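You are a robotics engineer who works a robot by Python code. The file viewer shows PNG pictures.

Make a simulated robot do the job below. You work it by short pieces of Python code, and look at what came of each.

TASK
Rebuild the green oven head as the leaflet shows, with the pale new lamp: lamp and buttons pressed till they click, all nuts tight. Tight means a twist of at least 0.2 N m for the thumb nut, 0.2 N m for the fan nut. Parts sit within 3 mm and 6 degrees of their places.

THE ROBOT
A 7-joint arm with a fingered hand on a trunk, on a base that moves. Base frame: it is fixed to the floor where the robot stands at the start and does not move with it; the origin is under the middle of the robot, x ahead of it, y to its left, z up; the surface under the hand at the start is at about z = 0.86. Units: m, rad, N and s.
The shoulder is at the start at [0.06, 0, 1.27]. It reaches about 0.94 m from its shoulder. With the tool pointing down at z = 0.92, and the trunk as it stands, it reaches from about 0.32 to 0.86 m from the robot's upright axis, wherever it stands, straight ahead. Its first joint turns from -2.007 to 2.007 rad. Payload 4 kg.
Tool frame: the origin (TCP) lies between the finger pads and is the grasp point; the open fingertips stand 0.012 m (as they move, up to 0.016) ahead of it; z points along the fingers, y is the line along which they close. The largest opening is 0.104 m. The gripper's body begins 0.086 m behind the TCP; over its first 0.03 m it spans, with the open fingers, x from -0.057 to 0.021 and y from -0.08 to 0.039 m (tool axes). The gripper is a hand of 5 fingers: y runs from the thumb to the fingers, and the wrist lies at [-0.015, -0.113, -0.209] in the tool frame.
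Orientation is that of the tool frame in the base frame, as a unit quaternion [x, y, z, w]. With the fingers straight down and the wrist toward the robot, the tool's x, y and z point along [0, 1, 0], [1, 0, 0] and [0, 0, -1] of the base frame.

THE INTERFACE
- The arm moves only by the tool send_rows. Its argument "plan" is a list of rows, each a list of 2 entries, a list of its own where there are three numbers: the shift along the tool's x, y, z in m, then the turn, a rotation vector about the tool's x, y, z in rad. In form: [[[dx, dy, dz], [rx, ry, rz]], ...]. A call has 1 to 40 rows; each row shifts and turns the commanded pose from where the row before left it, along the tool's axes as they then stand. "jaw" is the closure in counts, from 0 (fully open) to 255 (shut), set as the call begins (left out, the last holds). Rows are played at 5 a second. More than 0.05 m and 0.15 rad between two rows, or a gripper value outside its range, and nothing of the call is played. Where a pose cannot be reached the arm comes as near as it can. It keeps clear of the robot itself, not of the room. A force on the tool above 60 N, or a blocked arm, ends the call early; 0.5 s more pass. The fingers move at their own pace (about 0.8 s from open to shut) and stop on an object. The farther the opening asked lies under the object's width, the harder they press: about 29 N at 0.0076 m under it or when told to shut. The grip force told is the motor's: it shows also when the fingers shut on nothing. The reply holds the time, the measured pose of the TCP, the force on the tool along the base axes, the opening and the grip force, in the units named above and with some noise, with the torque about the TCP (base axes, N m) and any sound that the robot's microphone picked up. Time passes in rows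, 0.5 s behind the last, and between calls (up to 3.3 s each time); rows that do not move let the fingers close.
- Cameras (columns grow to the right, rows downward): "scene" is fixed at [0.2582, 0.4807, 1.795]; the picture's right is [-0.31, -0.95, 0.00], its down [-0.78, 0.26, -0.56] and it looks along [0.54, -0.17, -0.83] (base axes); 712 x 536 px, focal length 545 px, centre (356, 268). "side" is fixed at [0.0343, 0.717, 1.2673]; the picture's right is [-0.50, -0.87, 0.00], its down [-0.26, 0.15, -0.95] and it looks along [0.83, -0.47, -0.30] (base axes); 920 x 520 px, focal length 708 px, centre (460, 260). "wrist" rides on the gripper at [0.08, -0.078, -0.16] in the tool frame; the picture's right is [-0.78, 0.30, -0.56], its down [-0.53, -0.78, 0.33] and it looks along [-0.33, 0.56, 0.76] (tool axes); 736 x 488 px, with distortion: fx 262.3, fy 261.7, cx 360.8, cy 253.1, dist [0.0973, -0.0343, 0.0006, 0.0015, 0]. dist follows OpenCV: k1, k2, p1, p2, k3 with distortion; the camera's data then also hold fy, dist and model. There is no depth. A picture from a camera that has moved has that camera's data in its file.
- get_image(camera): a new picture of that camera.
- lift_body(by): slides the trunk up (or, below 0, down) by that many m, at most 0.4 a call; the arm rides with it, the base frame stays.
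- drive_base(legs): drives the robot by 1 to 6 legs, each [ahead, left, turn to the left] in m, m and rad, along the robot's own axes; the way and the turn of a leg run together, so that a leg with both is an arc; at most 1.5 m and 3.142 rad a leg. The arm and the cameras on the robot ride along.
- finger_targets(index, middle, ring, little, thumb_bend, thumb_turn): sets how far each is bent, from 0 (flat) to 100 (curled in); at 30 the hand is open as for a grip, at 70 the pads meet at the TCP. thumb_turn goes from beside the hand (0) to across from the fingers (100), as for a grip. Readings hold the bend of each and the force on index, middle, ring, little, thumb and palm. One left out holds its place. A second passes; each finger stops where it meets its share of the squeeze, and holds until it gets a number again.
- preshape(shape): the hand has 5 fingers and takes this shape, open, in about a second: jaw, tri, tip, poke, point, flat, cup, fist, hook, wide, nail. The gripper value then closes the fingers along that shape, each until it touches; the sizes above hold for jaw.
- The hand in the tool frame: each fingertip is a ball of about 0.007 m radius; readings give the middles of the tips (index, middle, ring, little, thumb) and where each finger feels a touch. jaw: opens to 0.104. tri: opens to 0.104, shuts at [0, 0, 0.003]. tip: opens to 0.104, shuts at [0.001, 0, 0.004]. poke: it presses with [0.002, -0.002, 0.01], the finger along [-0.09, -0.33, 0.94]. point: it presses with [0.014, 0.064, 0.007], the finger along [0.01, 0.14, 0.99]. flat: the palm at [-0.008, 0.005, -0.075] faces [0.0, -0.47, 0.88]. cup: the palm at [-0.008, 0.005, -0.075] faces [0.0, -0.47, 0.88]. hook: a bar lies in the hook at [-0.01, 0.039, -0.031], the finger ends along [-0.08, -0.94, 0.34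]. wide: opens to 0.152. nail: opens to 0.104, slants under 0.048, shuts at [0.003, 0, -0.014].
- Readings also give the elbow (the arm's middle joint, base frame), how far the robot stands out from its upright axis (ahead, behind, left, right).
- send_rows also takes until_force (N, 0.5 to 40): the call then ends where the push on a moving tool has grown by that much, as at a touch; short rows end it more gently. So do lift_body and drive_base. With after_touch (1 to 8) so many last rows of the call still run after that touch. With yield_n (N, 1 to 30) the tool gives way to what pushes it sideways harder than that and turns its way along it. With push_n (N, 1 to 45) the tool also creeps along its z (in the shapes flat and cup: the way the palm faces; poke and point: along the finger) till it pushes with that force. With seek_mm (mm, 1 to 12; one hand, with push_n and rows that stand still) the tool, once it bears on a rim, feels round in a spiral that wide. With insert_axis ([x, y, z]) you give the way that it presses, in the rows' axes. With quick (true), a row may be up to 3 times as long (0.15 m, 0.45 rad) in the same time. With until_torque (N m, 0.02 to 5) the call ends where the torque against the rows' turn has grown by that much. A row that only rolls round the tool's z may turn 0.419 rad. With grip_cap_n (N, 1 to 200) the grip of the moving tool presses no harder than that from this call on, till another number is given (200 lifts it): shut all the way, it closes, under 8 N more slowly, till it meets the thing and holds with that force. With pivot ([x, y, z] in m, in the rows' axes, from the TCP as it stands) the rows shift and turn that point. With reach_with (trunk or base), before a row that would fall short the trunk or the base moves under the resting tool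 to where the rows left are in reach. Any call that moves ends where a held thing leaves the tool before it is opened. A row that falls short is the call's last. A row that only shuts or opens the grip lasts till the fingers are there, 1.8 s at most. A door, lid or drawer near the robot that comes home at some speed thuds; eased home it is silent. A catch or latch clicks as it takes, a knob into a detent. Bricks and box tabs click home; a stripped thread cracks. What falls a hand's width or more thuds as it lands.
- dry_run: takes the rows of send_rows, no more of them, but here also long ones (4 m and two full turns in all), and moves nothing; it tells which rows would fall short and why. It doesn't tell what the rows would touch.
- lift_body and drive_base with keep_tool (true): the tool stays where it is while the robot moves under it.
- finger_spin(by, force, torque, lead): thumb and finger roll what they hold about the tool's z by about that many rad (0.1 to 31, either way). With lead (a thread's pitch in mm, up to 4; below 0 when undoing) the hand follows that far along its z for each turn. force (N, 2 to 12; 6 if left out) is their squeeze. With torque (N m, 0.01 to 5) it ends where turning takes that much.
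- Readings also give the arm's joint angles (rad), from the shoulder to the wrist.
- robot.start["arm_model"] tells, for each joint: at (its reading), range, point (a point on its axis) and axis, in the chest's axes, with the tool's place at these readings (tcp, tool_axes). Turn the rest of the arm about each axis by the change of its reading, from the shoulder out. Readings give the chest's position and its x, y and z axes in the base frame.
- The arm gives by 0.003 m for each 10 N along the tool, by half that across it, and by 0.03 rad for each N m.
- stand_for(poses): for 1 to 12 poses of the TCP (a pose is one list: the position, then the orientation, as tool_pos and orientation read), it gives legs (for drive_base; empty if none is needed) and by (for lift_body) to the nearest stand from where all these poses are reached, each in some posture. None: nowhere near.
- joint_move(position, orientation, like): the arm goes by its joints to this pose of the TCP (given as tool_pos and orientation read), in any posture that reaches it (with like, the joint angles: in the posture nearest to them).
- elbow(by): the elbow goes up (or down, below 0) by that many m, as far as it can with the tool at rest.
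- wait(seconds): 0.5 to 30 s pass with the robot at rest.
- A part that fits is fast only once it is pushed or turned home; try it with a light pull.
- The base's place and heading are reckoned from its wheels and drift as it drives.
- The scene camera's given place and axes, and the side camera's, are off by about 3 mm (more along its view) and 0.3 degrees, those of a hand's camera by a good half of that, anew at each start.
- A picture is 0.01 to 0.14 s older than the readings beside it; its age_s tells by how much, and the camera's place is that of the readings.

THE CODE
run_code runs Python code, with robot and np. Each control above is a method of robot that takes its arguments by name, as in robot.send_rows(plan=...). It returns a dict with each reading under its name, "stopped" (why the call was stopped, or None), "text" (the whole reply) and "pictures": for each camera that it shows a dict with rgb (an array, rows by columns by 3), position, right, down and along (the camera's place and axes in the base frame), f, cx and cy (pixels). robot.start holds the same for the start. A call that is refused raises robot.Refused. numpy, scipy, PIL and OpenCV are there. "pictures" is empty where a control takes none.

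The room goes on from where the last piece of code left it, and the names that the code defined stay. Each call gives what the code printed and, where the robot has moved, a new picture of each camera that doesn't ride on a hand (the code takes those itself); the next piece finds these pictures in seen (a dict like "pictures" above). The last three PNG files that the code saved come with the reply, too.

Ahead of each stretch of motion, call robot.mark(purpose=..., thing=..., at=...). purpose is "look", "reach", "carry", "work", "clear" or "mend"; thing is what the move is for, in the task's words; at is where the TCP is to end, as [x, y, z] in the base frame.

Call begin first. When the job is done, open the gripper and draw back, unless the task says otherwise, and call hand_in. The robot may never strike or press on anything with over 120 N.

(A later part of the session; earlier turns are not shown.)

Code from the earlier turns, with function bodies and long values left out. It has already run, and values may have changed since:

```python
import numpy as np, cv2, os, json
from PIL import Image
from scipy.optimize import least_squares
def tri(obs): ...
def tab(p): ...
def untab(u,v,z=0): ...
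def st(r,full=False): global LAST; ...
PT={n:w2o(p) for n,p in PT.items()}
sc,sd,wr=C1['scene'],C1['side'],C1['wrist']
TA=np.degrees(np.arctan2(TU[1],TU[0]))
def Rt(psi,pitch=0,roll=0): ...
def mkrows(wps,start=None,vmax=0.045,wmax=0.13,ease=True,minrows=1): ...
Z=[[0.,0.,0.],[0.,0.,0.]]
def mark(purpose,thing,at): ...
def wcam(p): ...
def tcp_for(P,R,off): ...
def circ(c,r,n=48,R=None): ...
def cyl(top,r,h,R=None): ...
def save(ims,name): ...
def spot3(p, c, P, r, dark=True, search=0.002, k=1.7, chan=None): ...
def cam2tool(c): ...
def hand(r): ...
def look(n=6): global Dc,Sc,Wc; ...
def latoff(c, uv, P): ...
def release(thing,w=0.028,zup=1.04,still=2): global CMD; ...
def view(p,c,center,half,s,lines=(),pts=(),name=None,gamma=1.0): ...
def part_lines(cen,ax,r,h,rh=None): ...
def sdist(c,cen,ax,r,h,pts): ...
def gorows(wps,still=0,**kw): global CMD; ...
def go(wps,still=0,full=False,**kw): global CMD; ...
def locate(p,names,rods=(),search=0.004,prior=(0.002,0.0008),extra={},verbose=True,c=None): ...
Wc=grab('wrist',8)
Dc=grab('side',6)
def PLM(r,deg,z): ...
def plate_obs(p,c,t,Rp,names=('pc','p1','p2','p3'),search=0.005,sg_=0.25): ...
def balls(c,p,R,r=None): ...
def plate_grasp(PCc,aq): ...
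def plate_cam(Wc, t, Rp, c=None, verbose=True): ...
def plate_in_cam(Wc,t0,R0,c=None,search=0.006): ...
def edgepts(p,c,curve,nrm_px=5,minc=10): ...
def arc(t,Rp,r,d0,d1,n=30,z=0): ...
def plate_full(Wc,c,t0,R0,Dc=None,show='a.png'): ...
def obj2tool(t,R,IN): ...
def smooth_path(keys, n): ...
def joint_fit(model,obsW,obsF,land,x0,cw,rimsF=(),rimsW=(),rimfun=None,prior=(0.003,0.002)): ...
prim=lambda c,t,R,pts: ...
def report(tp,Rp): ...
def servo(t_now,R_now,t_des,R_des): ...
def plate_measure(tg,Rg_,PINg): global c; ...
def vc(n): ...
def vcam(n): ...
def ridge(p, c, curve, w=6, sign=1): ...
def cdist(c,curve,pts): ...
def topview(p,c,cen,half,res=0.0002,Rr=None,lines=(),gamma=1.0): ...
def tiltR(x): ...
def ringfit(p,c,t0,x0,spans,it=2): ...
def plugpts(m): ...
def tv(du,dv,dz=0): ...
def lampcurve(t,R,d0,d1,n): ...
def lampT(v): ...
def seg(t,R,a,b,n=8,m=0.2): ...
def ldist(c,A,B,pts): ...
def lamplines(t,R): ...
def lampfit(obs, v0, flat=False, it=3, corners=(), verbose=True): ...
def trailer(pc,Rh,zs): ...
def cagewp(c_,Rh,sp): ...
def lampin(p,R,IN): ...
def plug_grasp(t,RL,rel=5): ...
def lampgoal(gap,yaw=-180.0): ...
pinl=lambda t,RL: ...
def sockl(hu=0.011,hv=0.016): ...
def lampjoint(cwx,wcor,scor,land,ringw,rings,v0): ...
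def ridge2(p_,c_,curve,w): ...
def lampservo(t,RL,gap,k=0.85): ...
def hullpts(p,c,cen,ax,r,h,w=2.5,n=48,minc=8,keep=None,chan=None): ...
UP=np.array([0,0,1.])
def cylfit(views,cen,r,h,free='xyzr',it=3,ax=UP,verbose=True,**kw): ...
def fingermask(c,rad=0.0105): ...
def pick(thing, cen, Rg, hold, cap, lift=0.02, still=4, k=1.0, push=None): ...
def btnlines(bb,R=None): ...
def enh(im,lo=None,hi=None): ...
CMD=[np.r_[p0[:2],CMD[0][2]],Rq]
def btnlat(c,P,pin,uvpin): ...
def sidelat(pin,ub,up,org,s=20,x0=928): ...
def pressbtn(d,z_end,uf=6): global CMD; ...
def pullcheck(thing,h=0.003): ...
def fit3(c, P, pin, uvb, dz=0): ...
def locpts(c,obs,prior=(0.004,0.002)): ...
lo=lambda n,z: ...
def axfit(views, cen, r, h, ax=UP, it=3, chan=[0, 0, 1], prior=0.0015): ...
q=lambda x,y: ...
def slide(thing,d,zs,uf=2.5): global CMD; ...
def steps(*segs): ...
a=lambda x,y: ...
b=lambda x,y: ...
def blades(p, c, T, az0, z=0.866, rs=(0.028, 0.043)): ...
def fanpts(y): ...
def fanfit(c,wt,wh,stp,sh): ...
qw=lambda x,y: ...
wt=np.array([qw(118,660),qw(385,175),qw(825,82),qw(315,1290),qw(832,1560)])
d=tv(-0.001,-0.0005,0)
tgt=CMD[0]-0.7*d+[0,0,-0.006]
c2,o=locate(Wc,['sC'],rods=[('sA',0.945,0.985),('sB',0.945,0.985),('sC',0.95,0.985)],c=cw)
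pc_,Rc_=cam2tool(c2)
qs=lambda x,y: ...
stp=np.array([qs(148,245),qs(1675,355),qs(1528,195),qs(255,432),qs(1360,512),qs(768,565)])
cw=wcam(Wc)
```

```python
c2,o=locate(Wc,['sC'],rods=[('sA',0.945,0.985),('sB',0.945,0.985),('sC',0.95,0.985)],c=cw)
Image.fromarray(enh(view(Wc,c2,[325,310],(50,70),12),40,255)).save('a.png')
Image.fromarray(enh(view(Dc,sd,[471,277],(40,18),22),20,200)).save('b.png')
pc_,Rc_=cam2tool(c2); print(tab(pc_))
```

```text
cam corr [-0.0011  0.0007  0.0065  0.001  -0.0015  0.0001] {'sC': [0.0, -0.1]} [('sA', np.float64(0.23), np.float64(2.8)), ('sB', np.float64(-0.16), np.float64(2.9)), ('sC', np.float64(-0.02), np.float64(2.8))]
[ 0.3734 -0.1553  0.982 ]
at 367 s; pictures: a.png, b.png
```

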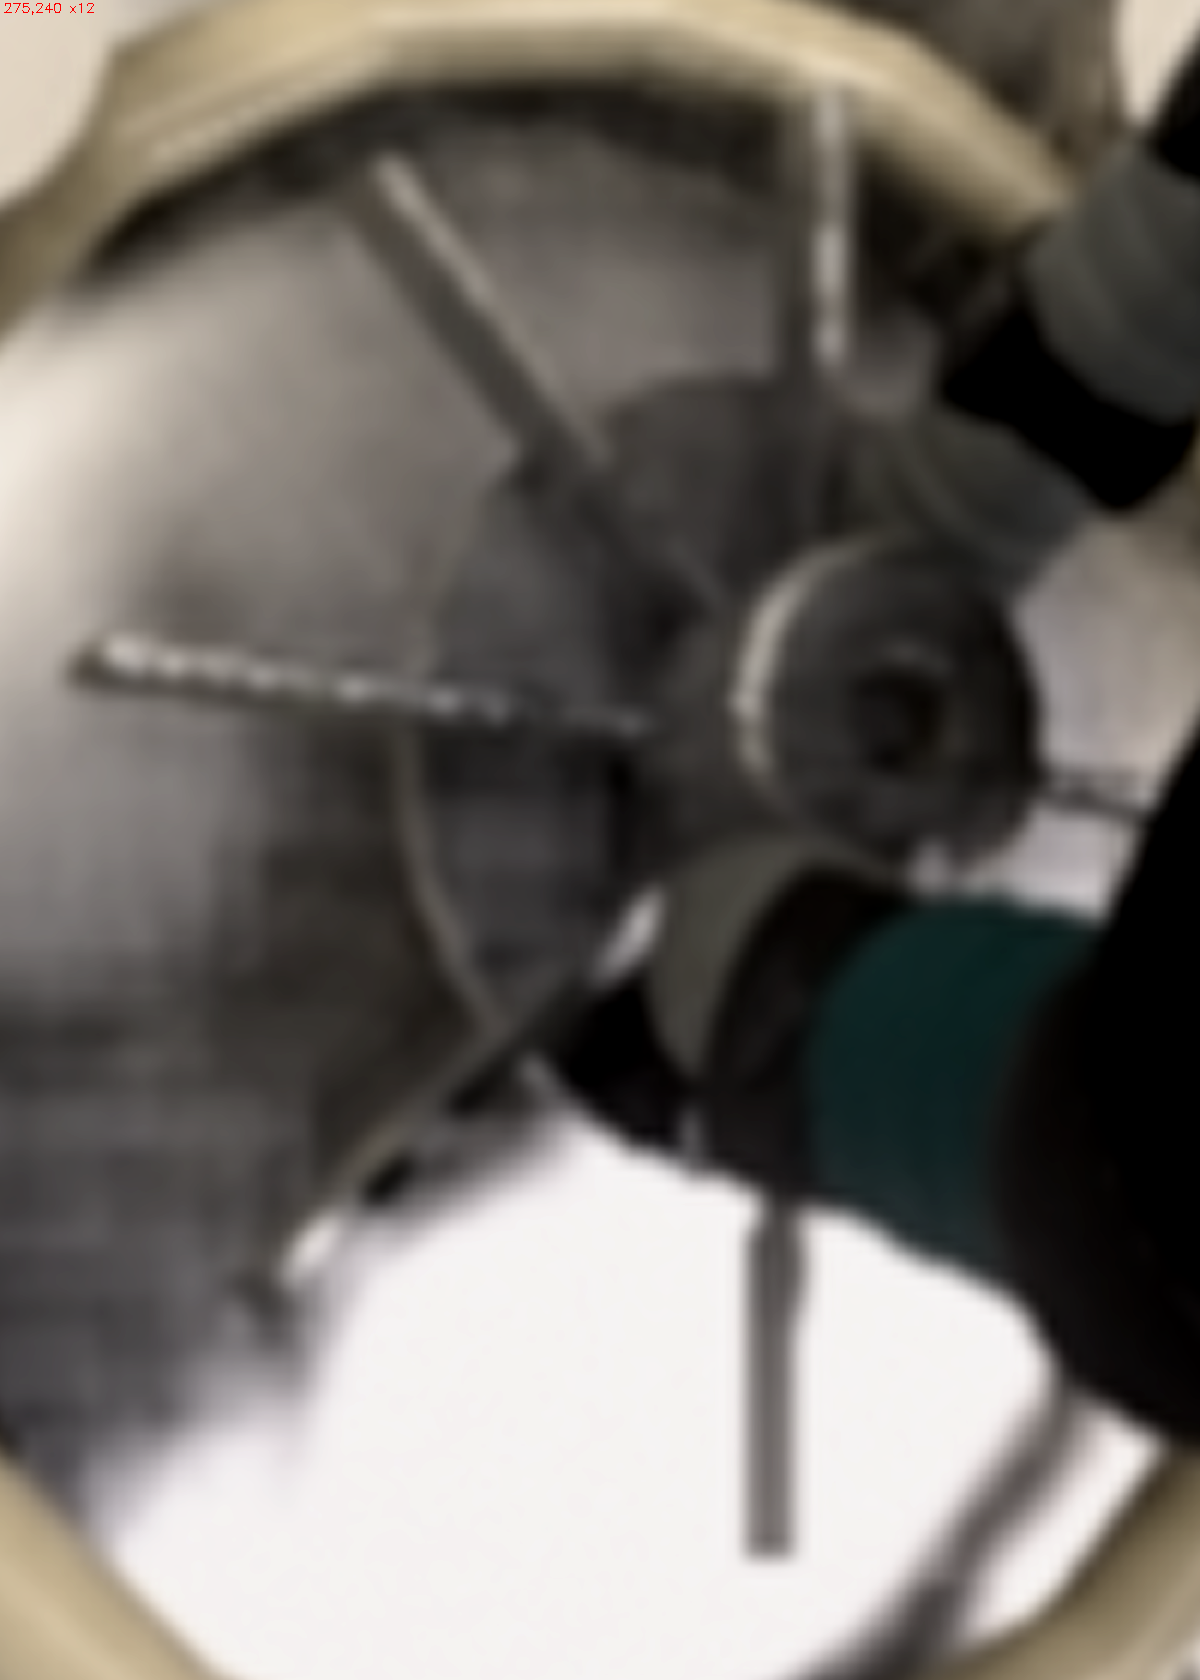

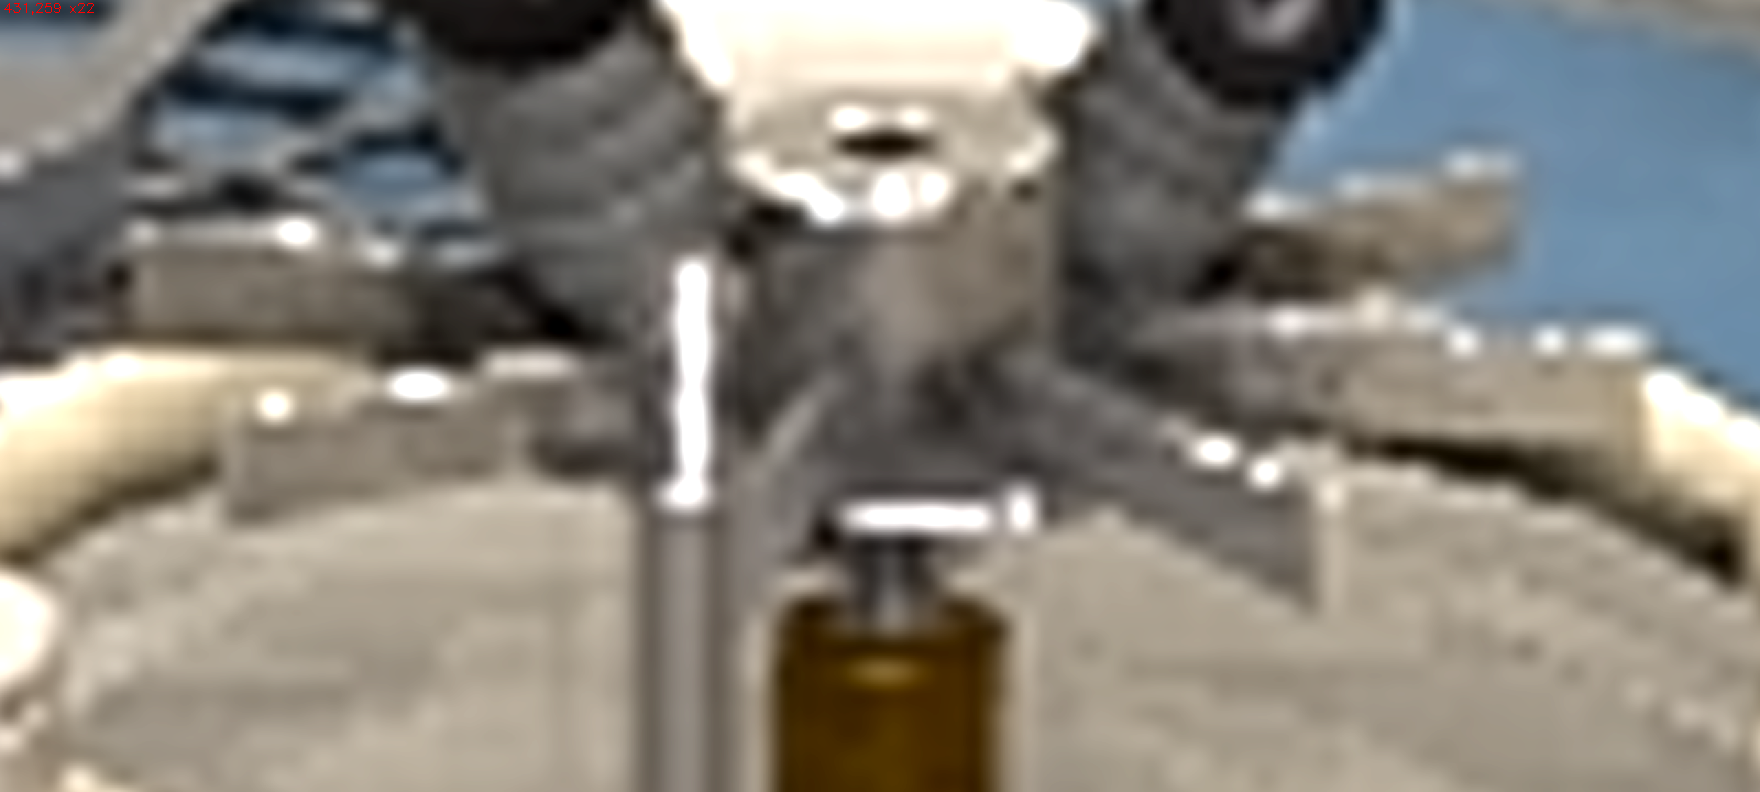

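```python
qs=lambda x,y: np.array([x,y])/22+[431,259]
wt=np.array([qw(108,648),qw(385,162),qw(832,82),qw(290,1283),qw(812,1552)])
stp=np.array([qs(130,232),qs(1648,342),qs(1520,160),qs(228,415),qs(1320,485)])
y=fanfit(c2,wt,qw(898,708),stp,qs(882,140)); print(TA)
```

```text
[np.int64(7), np.int64(6), np.int64(5), np.int64(0), np.int64(1)] [np.int64(0), np.int64(4), np.int64(5), np.int64(1), np.int64(3)] [-0.  -0.1 -0.6  0.   0.1 -0.  -0.2 -0.4  0.1 -0.4  0.3  0.2  0.9  0.1 -0.9 -0.4 -1.3  0.1  0.1 -0.1 -0.1  0.3  0.   0.1]
top [ 0.3757 -0.156   0.9827] foot [ 0.3756 -0.1559  0.9677] tilt [ 0.4062 -0.356 ] foot-shaft [  0.8687  -0.2777 -11.215 ]
21.974913208272454
at 367 s; pictures: none, as the robot has not moved
```

```python
r=slide('silver fan',tv(0.0003,0.00055,0),[-0.0006,-0.0006,0.0004,0.0014,0.0026]+[0.0026+z for z in steps((0.009,0.0022),(0.0145,0.0012))])
look(); cw=wcam(Wc)
save([enh(view(Wc,cw,[345,300],75,6),20,230),enh(view(Dc,sd,[471,275],40,12),20,230)],'a.png')
```

```text
t=370.2 tab [ 0.3722 -0.1559  0.9677] F [0.4, -0.5, 0.5] T [-0.02, -0.03, 0.01] w 0.0126 7.2 stop: stopped in row 14: the force on the tool changed by as much as was asked; the commanded pose now lies on the row's line, as far along as the tool got
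   err mm [-1.8 -2.7  4.2] rot [ 0.002  0.002 -0.001] q [0.529, 0.768, 0.119, 2.197, -2.129, 0.595, 2.812] []
   tips [[1.1, 13.3, 4.4], [-7.8, -1.8, -59.2], [0.4, -17.3, 2.6]] ff [6.8, 0.1, 0.0, 0.1, 7.2, 0.1] touch [[0.0007, 0.0085, 0.0053], None, None, None, [0.0014, -0.0123, 0.0039]] []
at 370 s; pictures: scene, side, a.png
```

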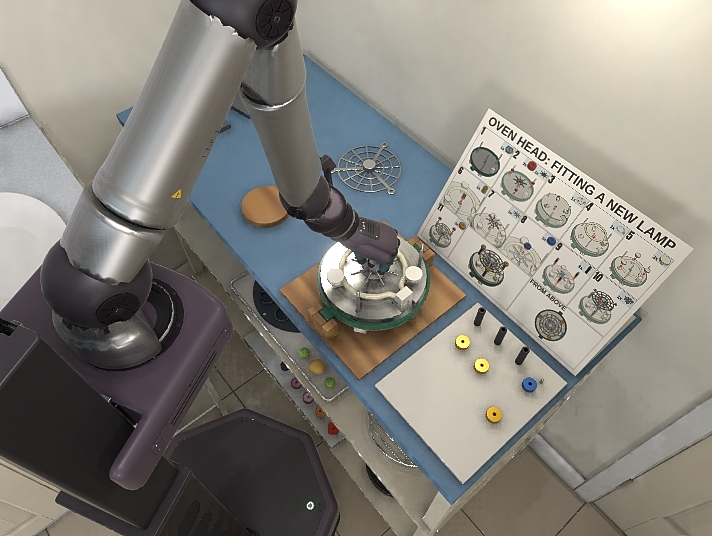

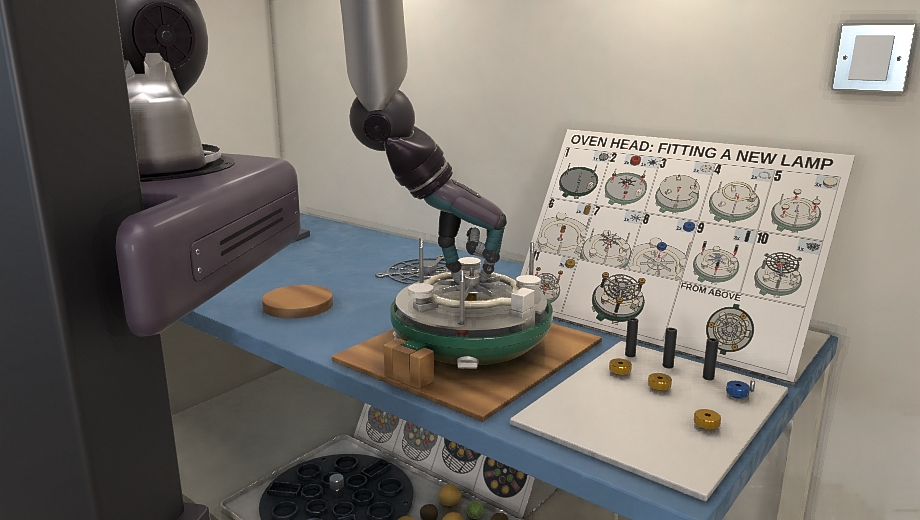

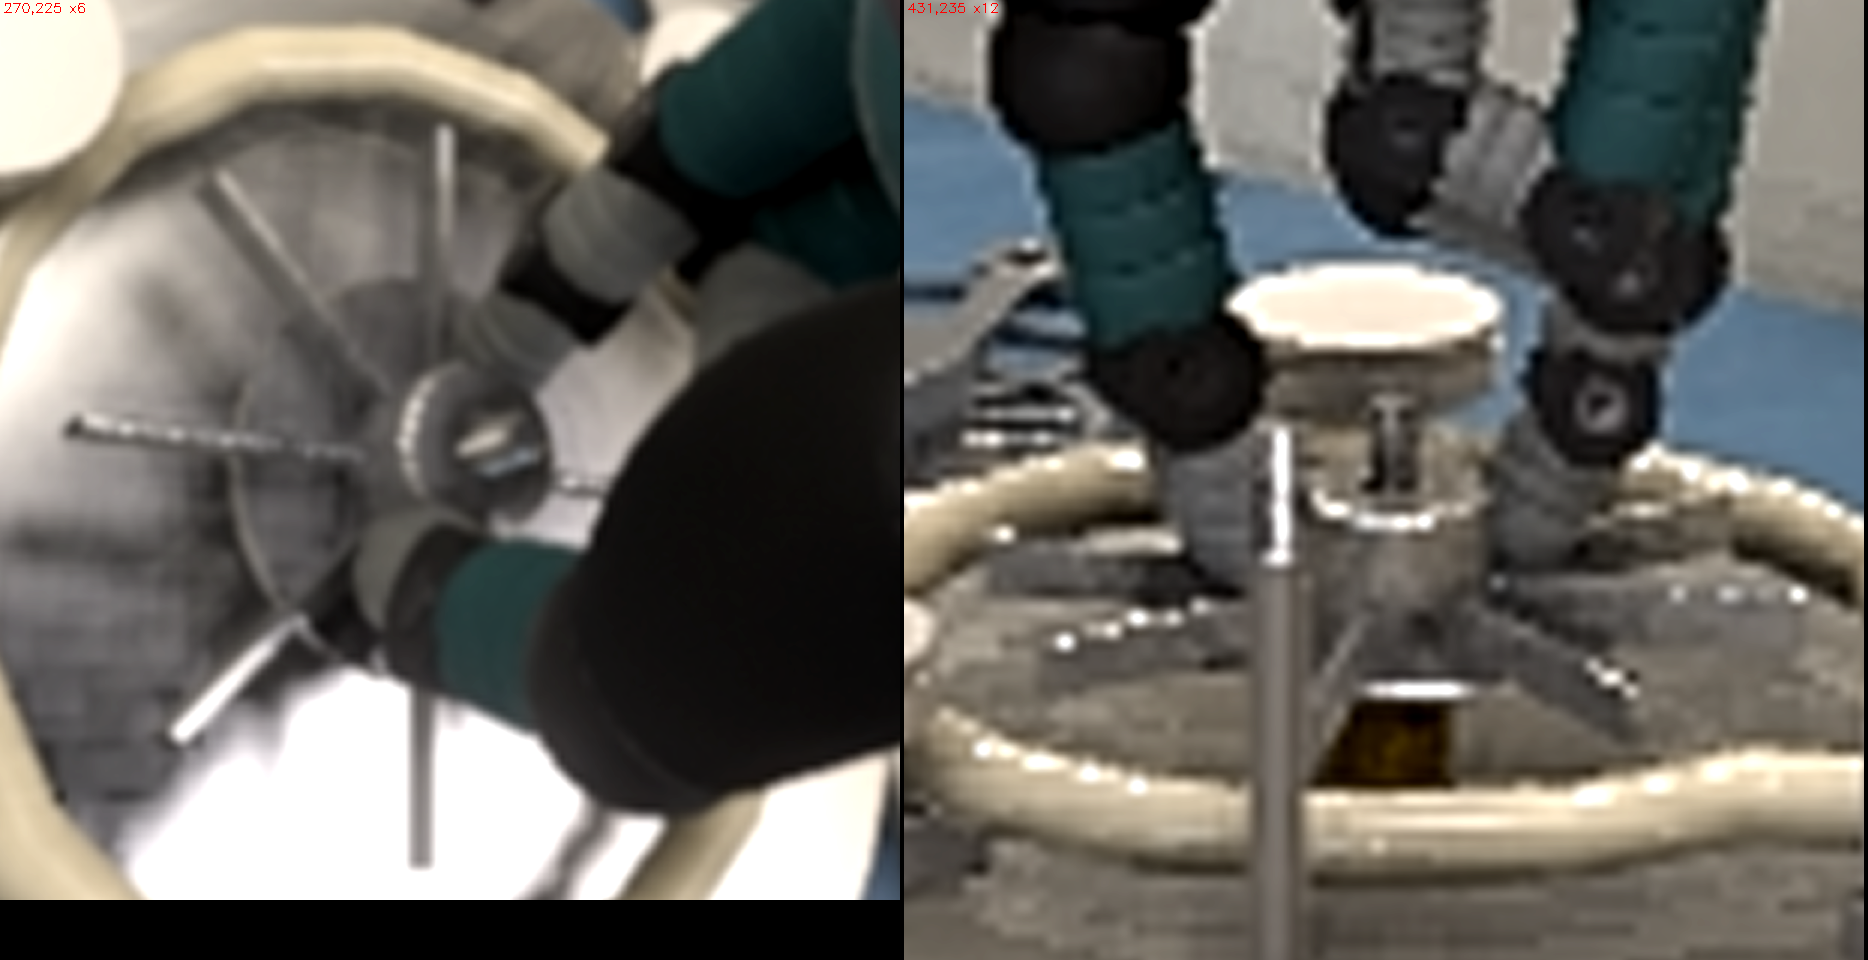

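```python
NB=untab(0.0457,-0.2388,0.8775); RN,HN=0.0124,0.0092
Rg=Rt(-162); HT=np.array([0.0015,0.0,0.0035])
g=tcp_for(NB,Rg,HT); hov=g+[0,0,0.02]
top=CMD[0]*[1,1,0]+[0,0,1.035]
wp=[(top*0.82+hov*0.18,None),(top*0.2+hov*0.8,Rg),(hov+[0,0,0.035],Rg,0.03),(hov,Rg,0.012)]
wp[0][0][2]=1.045; wp[1][0][2]=0.995
rows,_=mkrows(wp+[(g,Rg,0.01)],start=[top,CMD[1]]); rows0,_=mkrows([(top,None)])
t=robot.dry_run(plan=rows0+rows)['text']; print(t,len(rows))
if t.startswith('every'):
    r=release('silver fan',w=0.038,zup=1.035)
    mark('reach','blue fan nut',g)
    r=go(wp,still=2); hand(r)
    look(); cw=wcam(Wc); pc_,Rc_=cam2tool(cw); print(tab(pc_))
    x,D=cylfit([(Wc,cw,3.5)],NB,RN,HN,free='xy',chan=[1,0,-1]); print(Rc_.T@(x[:3]-pc_))
    save([view(Wc,cw,x[:3],45,10,part_lines(x[:3],UP,RN,HN)),enh(view(Dc,sd,[471,280],40,12),20,230)],'a.png')
    Image.fromarray(Wc['rgb']).save('c.png')
```

```text
every row is in reach
fingertips at the last pose, as now bent (base frame): [[0.512, 0.058, 0.878], [0.517, 0.075, 0.941], [0.508, 0.089, 0.948], [0.502, 0.099, 0.952], [0.535, 0.077, 0.879]] 16
t=372.6 tab [ 0.3717 -0.1528  1.0362] F [0.0, -0.2, 0.5] T [0.03, 0.0, -0.02] w 0.0367 0.0 stop: None
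[]
t=376.5 tab [ 0.0442 -0.2374  0.9011] F [0.2, 0.1, 0.2] T [0.0, 0.0, -0.01] w 0.0366 0.1 stop: None
   rows 14 err mm [-0.9 -0.4  0.1] rot [0.    0.    0.002] q [0.935, 1.168, -0.155, 1.424, -1.33, 0.307, 2.035] []
   tips [[0.4, 25.9, 4.5], [-9.2, -4.7, -46.9], [0.2, -27.5, 3.0]] ff [0.1, 0.1, 0.0, 0.0, 0.0, 0.1] touch None []
[ 0.0426 -0.2374  0.9018]
   cyl [ 0.0455 -0.239   0.8775] r,h [12.4  9.2] rms 0.41 [47]
[ 0.0024 -0.0022  0.0243]
at 377 s; pictures: scene, side, a.png, c.png
```

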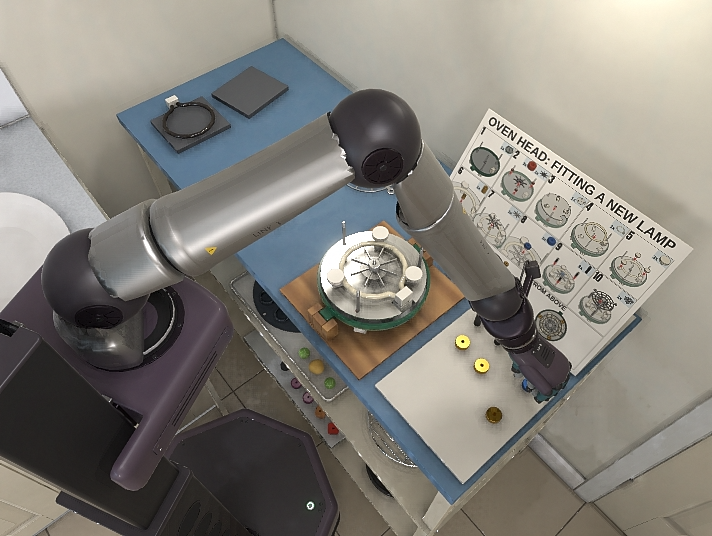

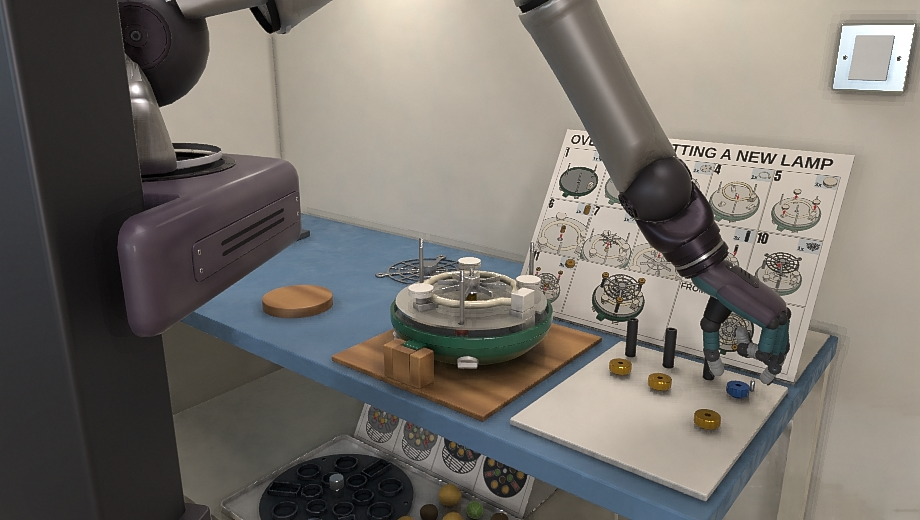

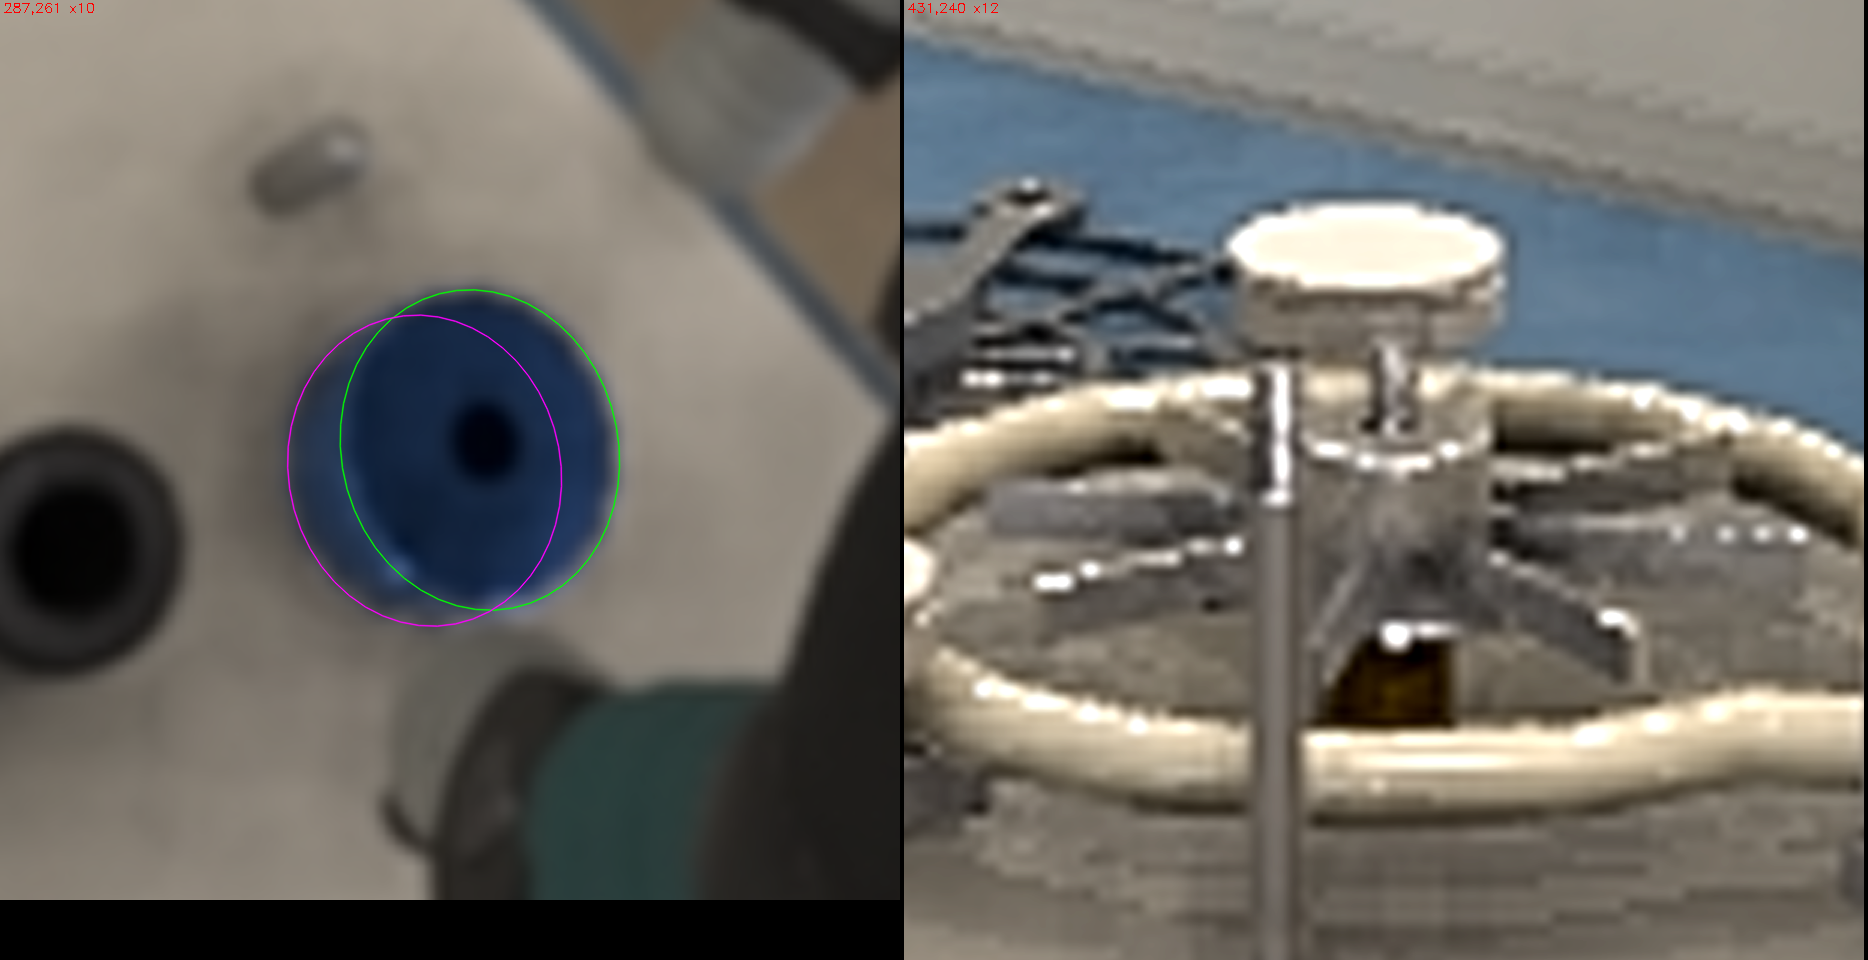

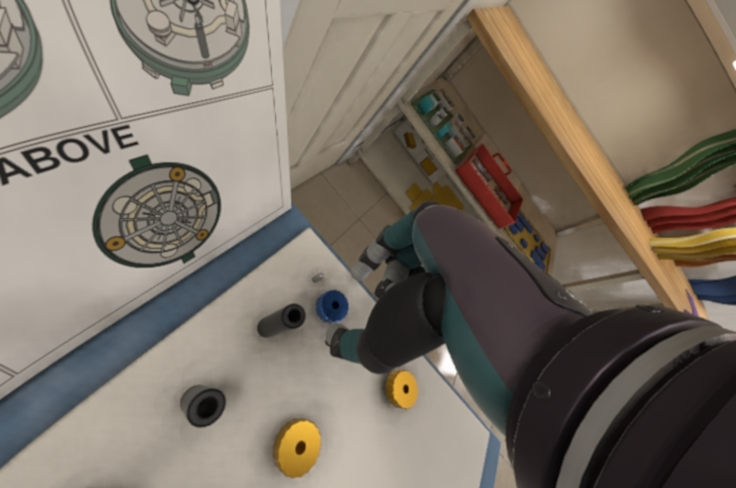

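```python
tgt=CMD[0]+Rg@np.array([0.0009,-0.0018,0.0205])
r=go([(tgt+[0,0,0.005],None,0.006),(tgt,None,0.0025)],until_force=2.5); hand(r)
look(1); cw=wcam(Wc); pc_,Rc_=cam2tool(cw); print(tab(pc_))
x,D=cylfit([(Wc,cw,3.5)],x[:3],RN,HN,free='xy',chan=[1,0,-1]); o=Rc_.T@(x[:3]-pc_); print(o)
if abs(o[0]-0.0013)<0.0013 and abs(o[1])<0.003 and not r['stopped']:
    r=st(robot.send_rows(plan=[Z]*4,jaw=255,grip_cap_n=7)); hand(r)
look(); cw=wcam(Wc); pc_,Rc_=cam2tool(cw)
x,D=cylfit([(Wc,cw,3.5)],x[:3],RN,HN,free='xy',chan=[1,0,-1]); print(Rc_.T@(x[:3]-pc_))
save([view(Wc,cw,[345,300],36,13,part_lines(x[:3],UP,RN,HN)),view(Dc,sd,x[:3],36,13)],'a.png')
```

```text
t=378.1 tab [ 0.0457 -0.2388  0.8821] F [-0.4, -0.1, 0.2] T [0.01, -0.02, 0.04] w 0.0366 0.0 stop: None
   rows 6 err mm [-1.  -1.6  1.6] rot [0.001 0.002 0.002] q [0.923, 1.216, -0.168, 1.396, -1.367, 0.298, 2.094] []
   tips [[0.4, 25.9, 4.5], [-9.2, -4.7, -46.9], [0.2, -27.5, 3.0]] ff [0.0, 0.0, 0.0, 0.0, 0.0, 0.1] touch None []
[ 0.0446 -0.238   0.8824]
   cyl [ 0.046  -0.2391  0.8775] r,h [12.4  9.2] rms 0.44 [47]
[ 0.0015 -0.001   0.0049]
t=380.2 tab [ 0.0457 -0.2383  0.8818] F [-0.4, 0.7, 1.1] T [-0.02, 0.0, -0.02] w 0.0162 6.9 stop: None
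   tips [[0.5, 13.0, 4.3], [-7.8, -2.9, -58.6], [-0.1, -19.9, 3.4]] ff [6.8, 0.1, 0.1, 0.0, 6.8, 0.1] touch [[0.0005, 0.0091, 0.0043], None, None, None, [0.0001, -0.0145, 0.003]] []
   cyl [ 0.049  -0.2366  0.8775] r,h [12.4  9.2] rms 0.52 [39]
[ 0.0009 -0.0035  0.0046]
at 380 s; pictures: scene, side, a.png
```

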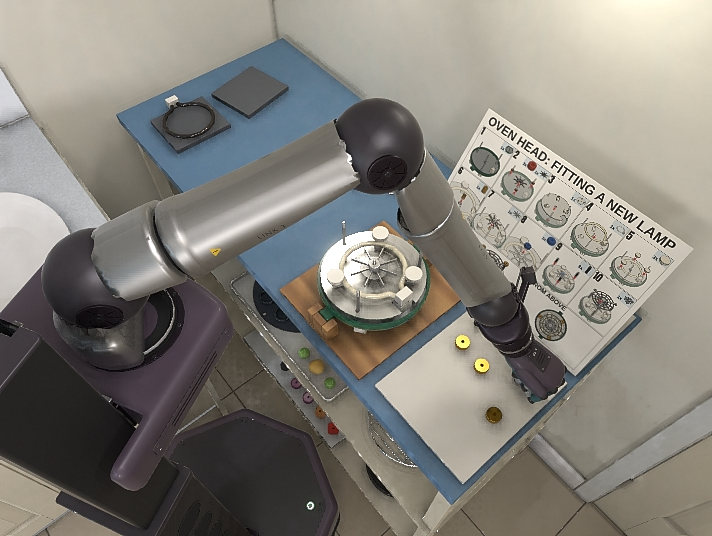

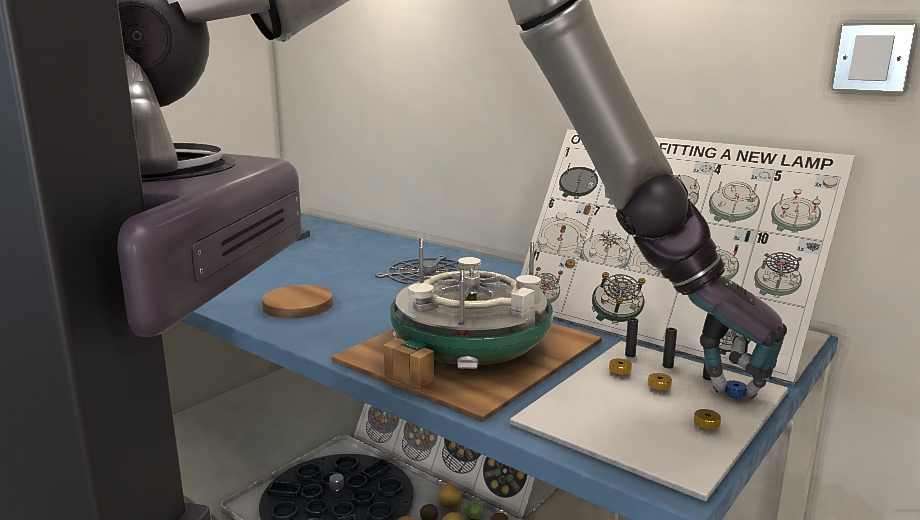

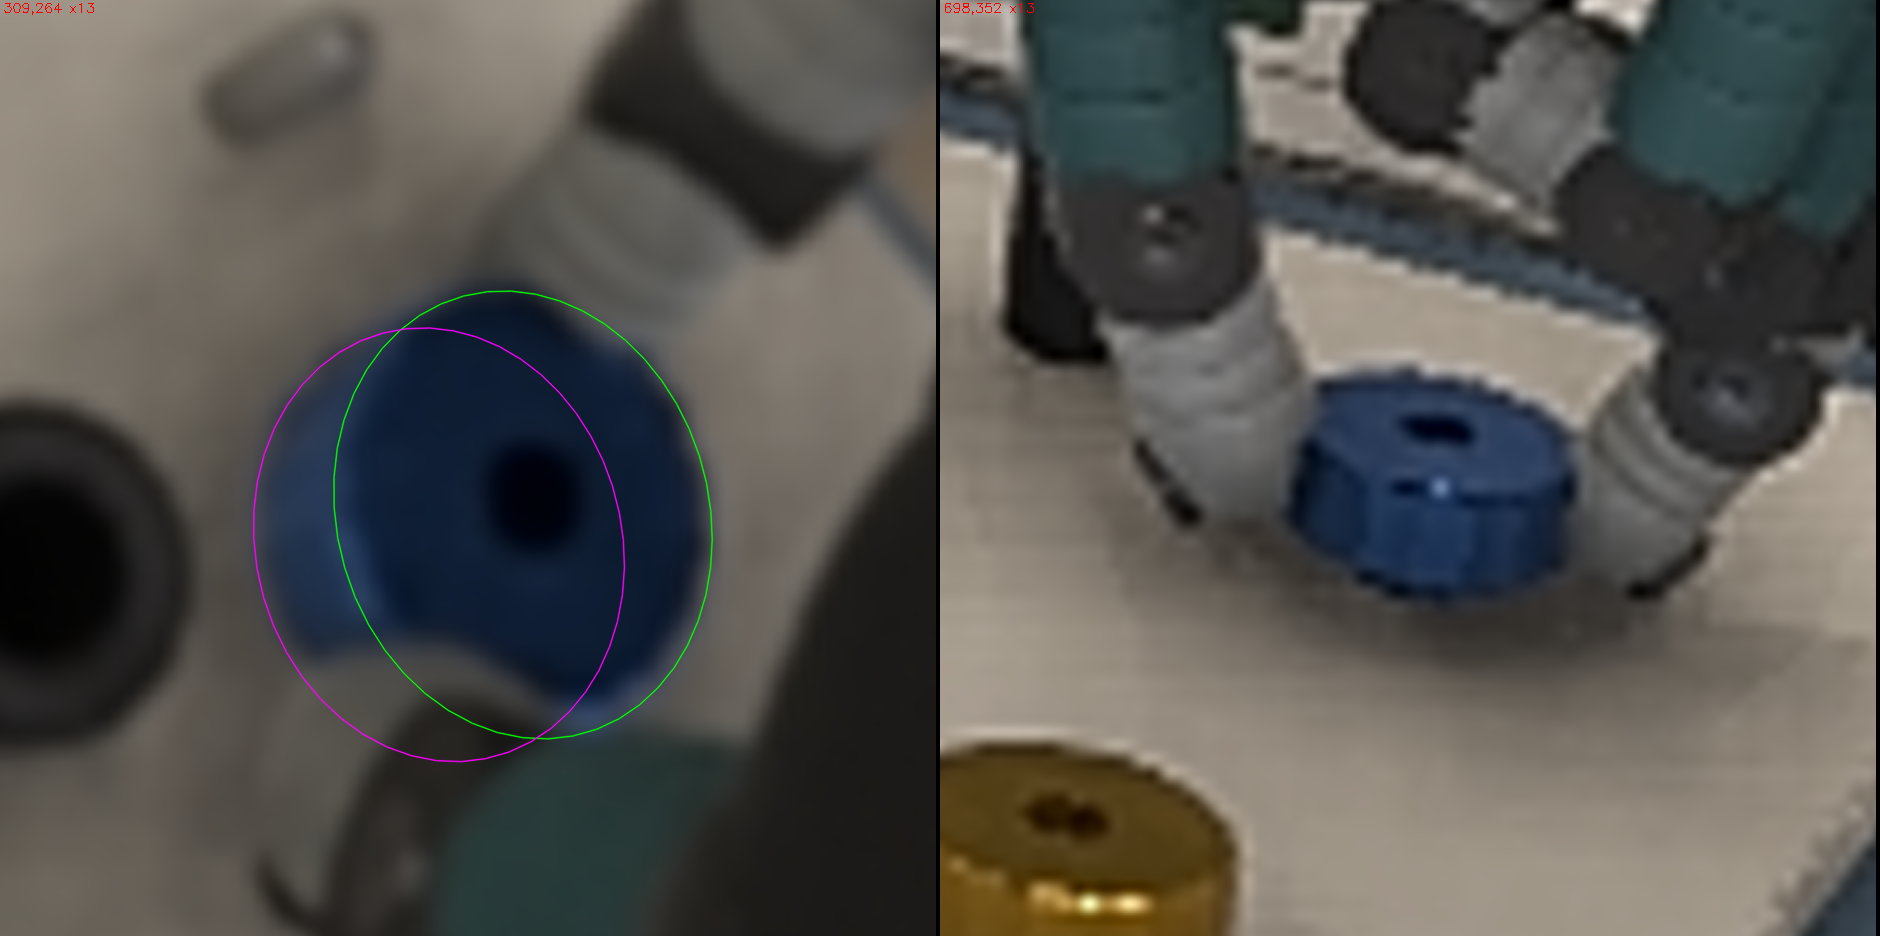

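```python
hn=np.array([0.0009,-0.003,0.0150]); Rq=Rt(-130)
tgt=tcp_for(PT['shaft']+tv(0.0018,0.0012,0.004),Rq,hn); p0=CMD[0].copy()
wp=[(p0+[0,0,0.018],None,0.009),(p0+tv(0.008,0.008,0.075),None),((p0*0.5+tgt*0.5)*[1,1,0]+[0,0,1.045],Rt(-145)),((p0*0.04+tgt*0.96)*[1,1,0]+[0,0,1.04],Rq),(tgt+[0,0,0.012],Rq,0.02),(tgt,Rq,0.005)]
print([tab(w[0]) for w in wp]); t=robot.dry_run(plan=mkrows(wp,vmax=0.035)[0])['text']; print(t)
if t.startswith('every'):
    mark('carry','blue fan nut',tgt-[0,0,0.008])
    r=go(wp,vmax=0.035,still=2); hand(r)
look(); cw=wcam(Wc)
save([enh(view(Wc,cw,[340,303],36,13),10,200),enh(view(Dc,sd,[471,263],22,20),20,230)],'a.png')
Image.fromarray(Wc['rgb']).save('c.png')
```

```text
[array([ 0.0472, -0.2377,  0.8985]), array([ 0.0552, -0.2297,  0.9555]), array([ 0.2106, -0.1969,  1.045 ]), array([ 0.3609, -0.1594,  1.04  ]), array([ 0.3739, -0.1562,  1.0099]), array([ 0.3739, -0.1562,  0.9979])]
every row is in reach
fingertips at the last pose, as now bent (base frame): [[0.792, 0.253, 0.995], [0.789, 0.271, 1.057], [0.774, 0.279, 1.064], [0.763, 0.283, 1.069], [0.802, 0.285, 0.996]]
t=385.3 tab [ 0.3726 -0.1564  0.9995] F [-0.5, -0.5, 0.3] T [0.01, 0.0, 0.03] w 0.015 6.9 stop: None
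   rows 19 err mm [-1.2 -0.7  1.6] rot [-0.003 -0.004 -0.001] q [0.463, 0.658, 0.047, 2.22, -2.028, 0.513, 2.73] []
   tips [[0.4, 13.5, 3.9], [-7.6, -2.6, -57.2], [-0.1, -19.9, 3.4]] ff [6.8, 0.0, 0.0, 0.1, 6.8, 0.0] touch [[-0.0006, 0.0088, 0.0043], None, None, None, [0.0001, -0.014, 0.0039]] []
at 385 s; pictures: scene, side, a.png, c.png
```

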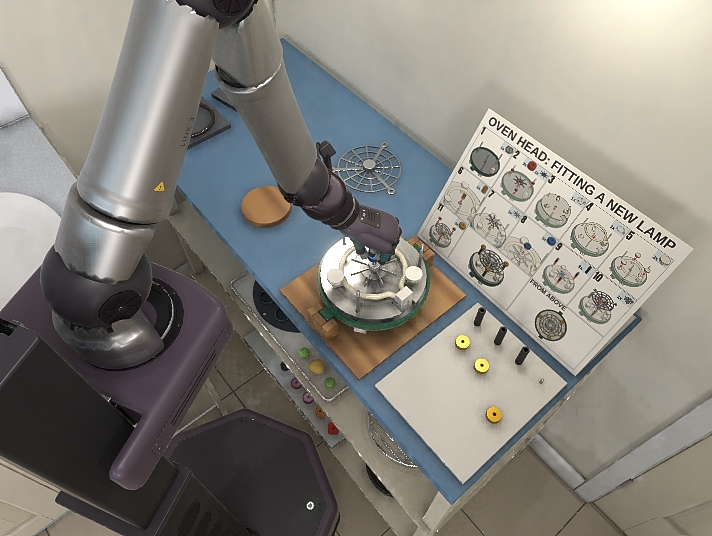

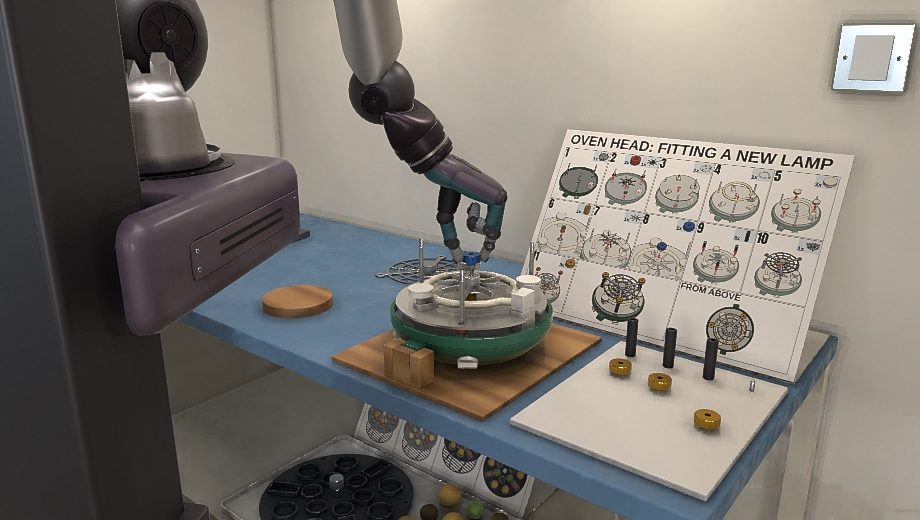

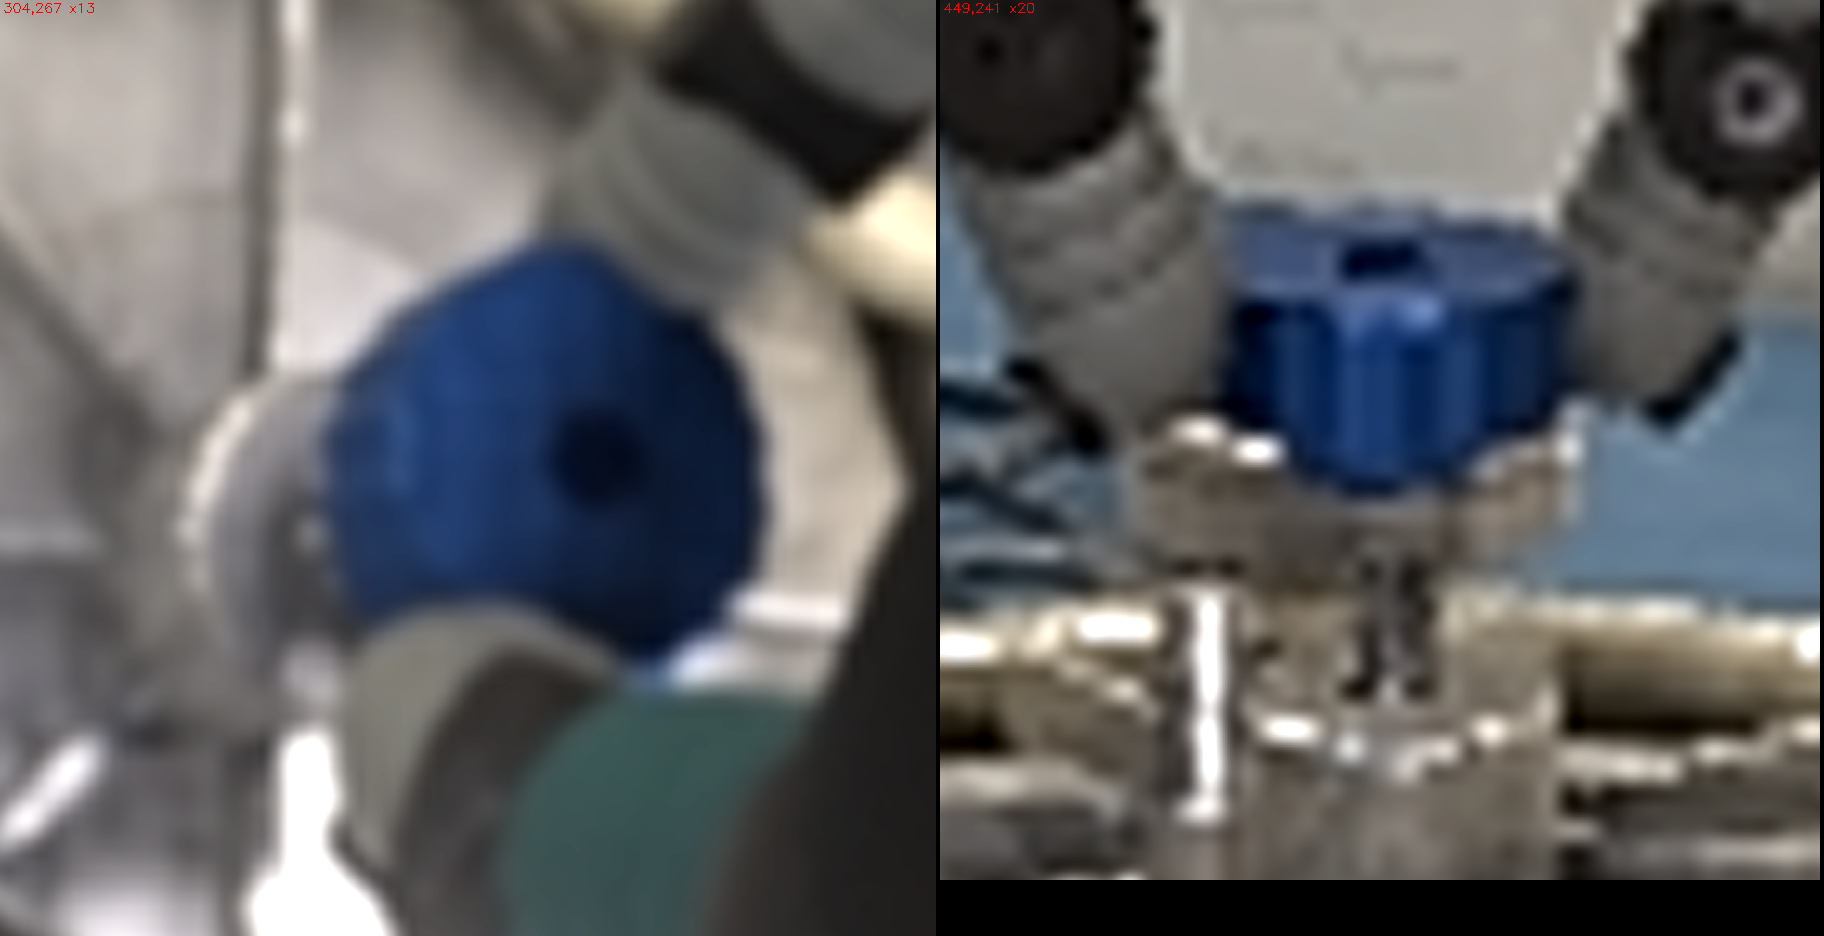

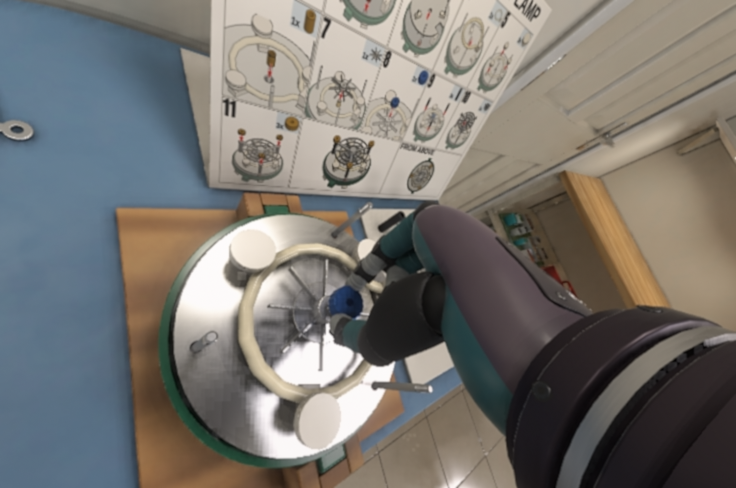

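```python
c2,o=locate(Wc,['sC'],rods=[('sA',0.945,0.985),('sB',0.945,0.985),('sC',0.95,0.985)],c=cw)
q=lambda x,y: np.array([x,y])/13+[304,267]
pc_,Rc_=cam2tool(c2); g=pc_+Rc_@np.array([0.0009,-0.003,0.0046])
uvh,s=spot3(Wc,c2,g+[0,0,HN/2],0.0026,search=0.003,chan=[0,0,1]); print((uvh-[304,267])*13,s,latoff(c2,uvh,PT['shaft']))
T=tri([(c2,uvh),(sd,np.array([1385-940,258])/20+[449,241])]); print('nut top',tab(T)-tab(PT['shaft']))
Ph=np.array([q(300,372),q(250,392),q(205,445),q(185,520),q(200,600)])
s=least_squares(lambda v:sdist(c2,np.array([v[0],v[1],0.9675]),UP,0.0106,0.0005,Ph),PT['shaft'][:2],x_scale=1e-3); print('hub',tab(np.r_[s.x,0])-tab(PT['shaft']),s.fun)
L=cyl(T,RN,HN)+cyl(T-[0,0,HN],0.00625,0.0053)+[circ(PT['shaft']*[1,1,0]+[0,0,0.968],0.0106)]+cyl(PT['shaft'],0.0025,0.0105)
save([enh(view(Wc,c2,[340,303],36,13,L),10,200),enh(view(Dc,sd,[471,263],22,20,L),20,230)],'a.png')
```

```text
cam corr [-0.0015  0.001   0.0067  0.0007 -0.0009  0.0002] {'sC': [0.1, -0.1]} [('sA', np.float64(0.23), np.float64(3.05)), ('sB', np.float64(-0.15), np.float64(2.9)), ('sC', np.float64(-0.03), np.float64(2.9))]
[590.1195 457.1686] 17.772602081298828 (np.float64(0.0004999878233463938), np.float64(0.997239813514358))
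nut top [0.0006 0.0004 0.0197]
hub [-0.0002 -0.0005 -0.9789] [-0.1304  0.0871  0.0247  0.0424 -0.0972]
at 385 s; pictures: a.png
```

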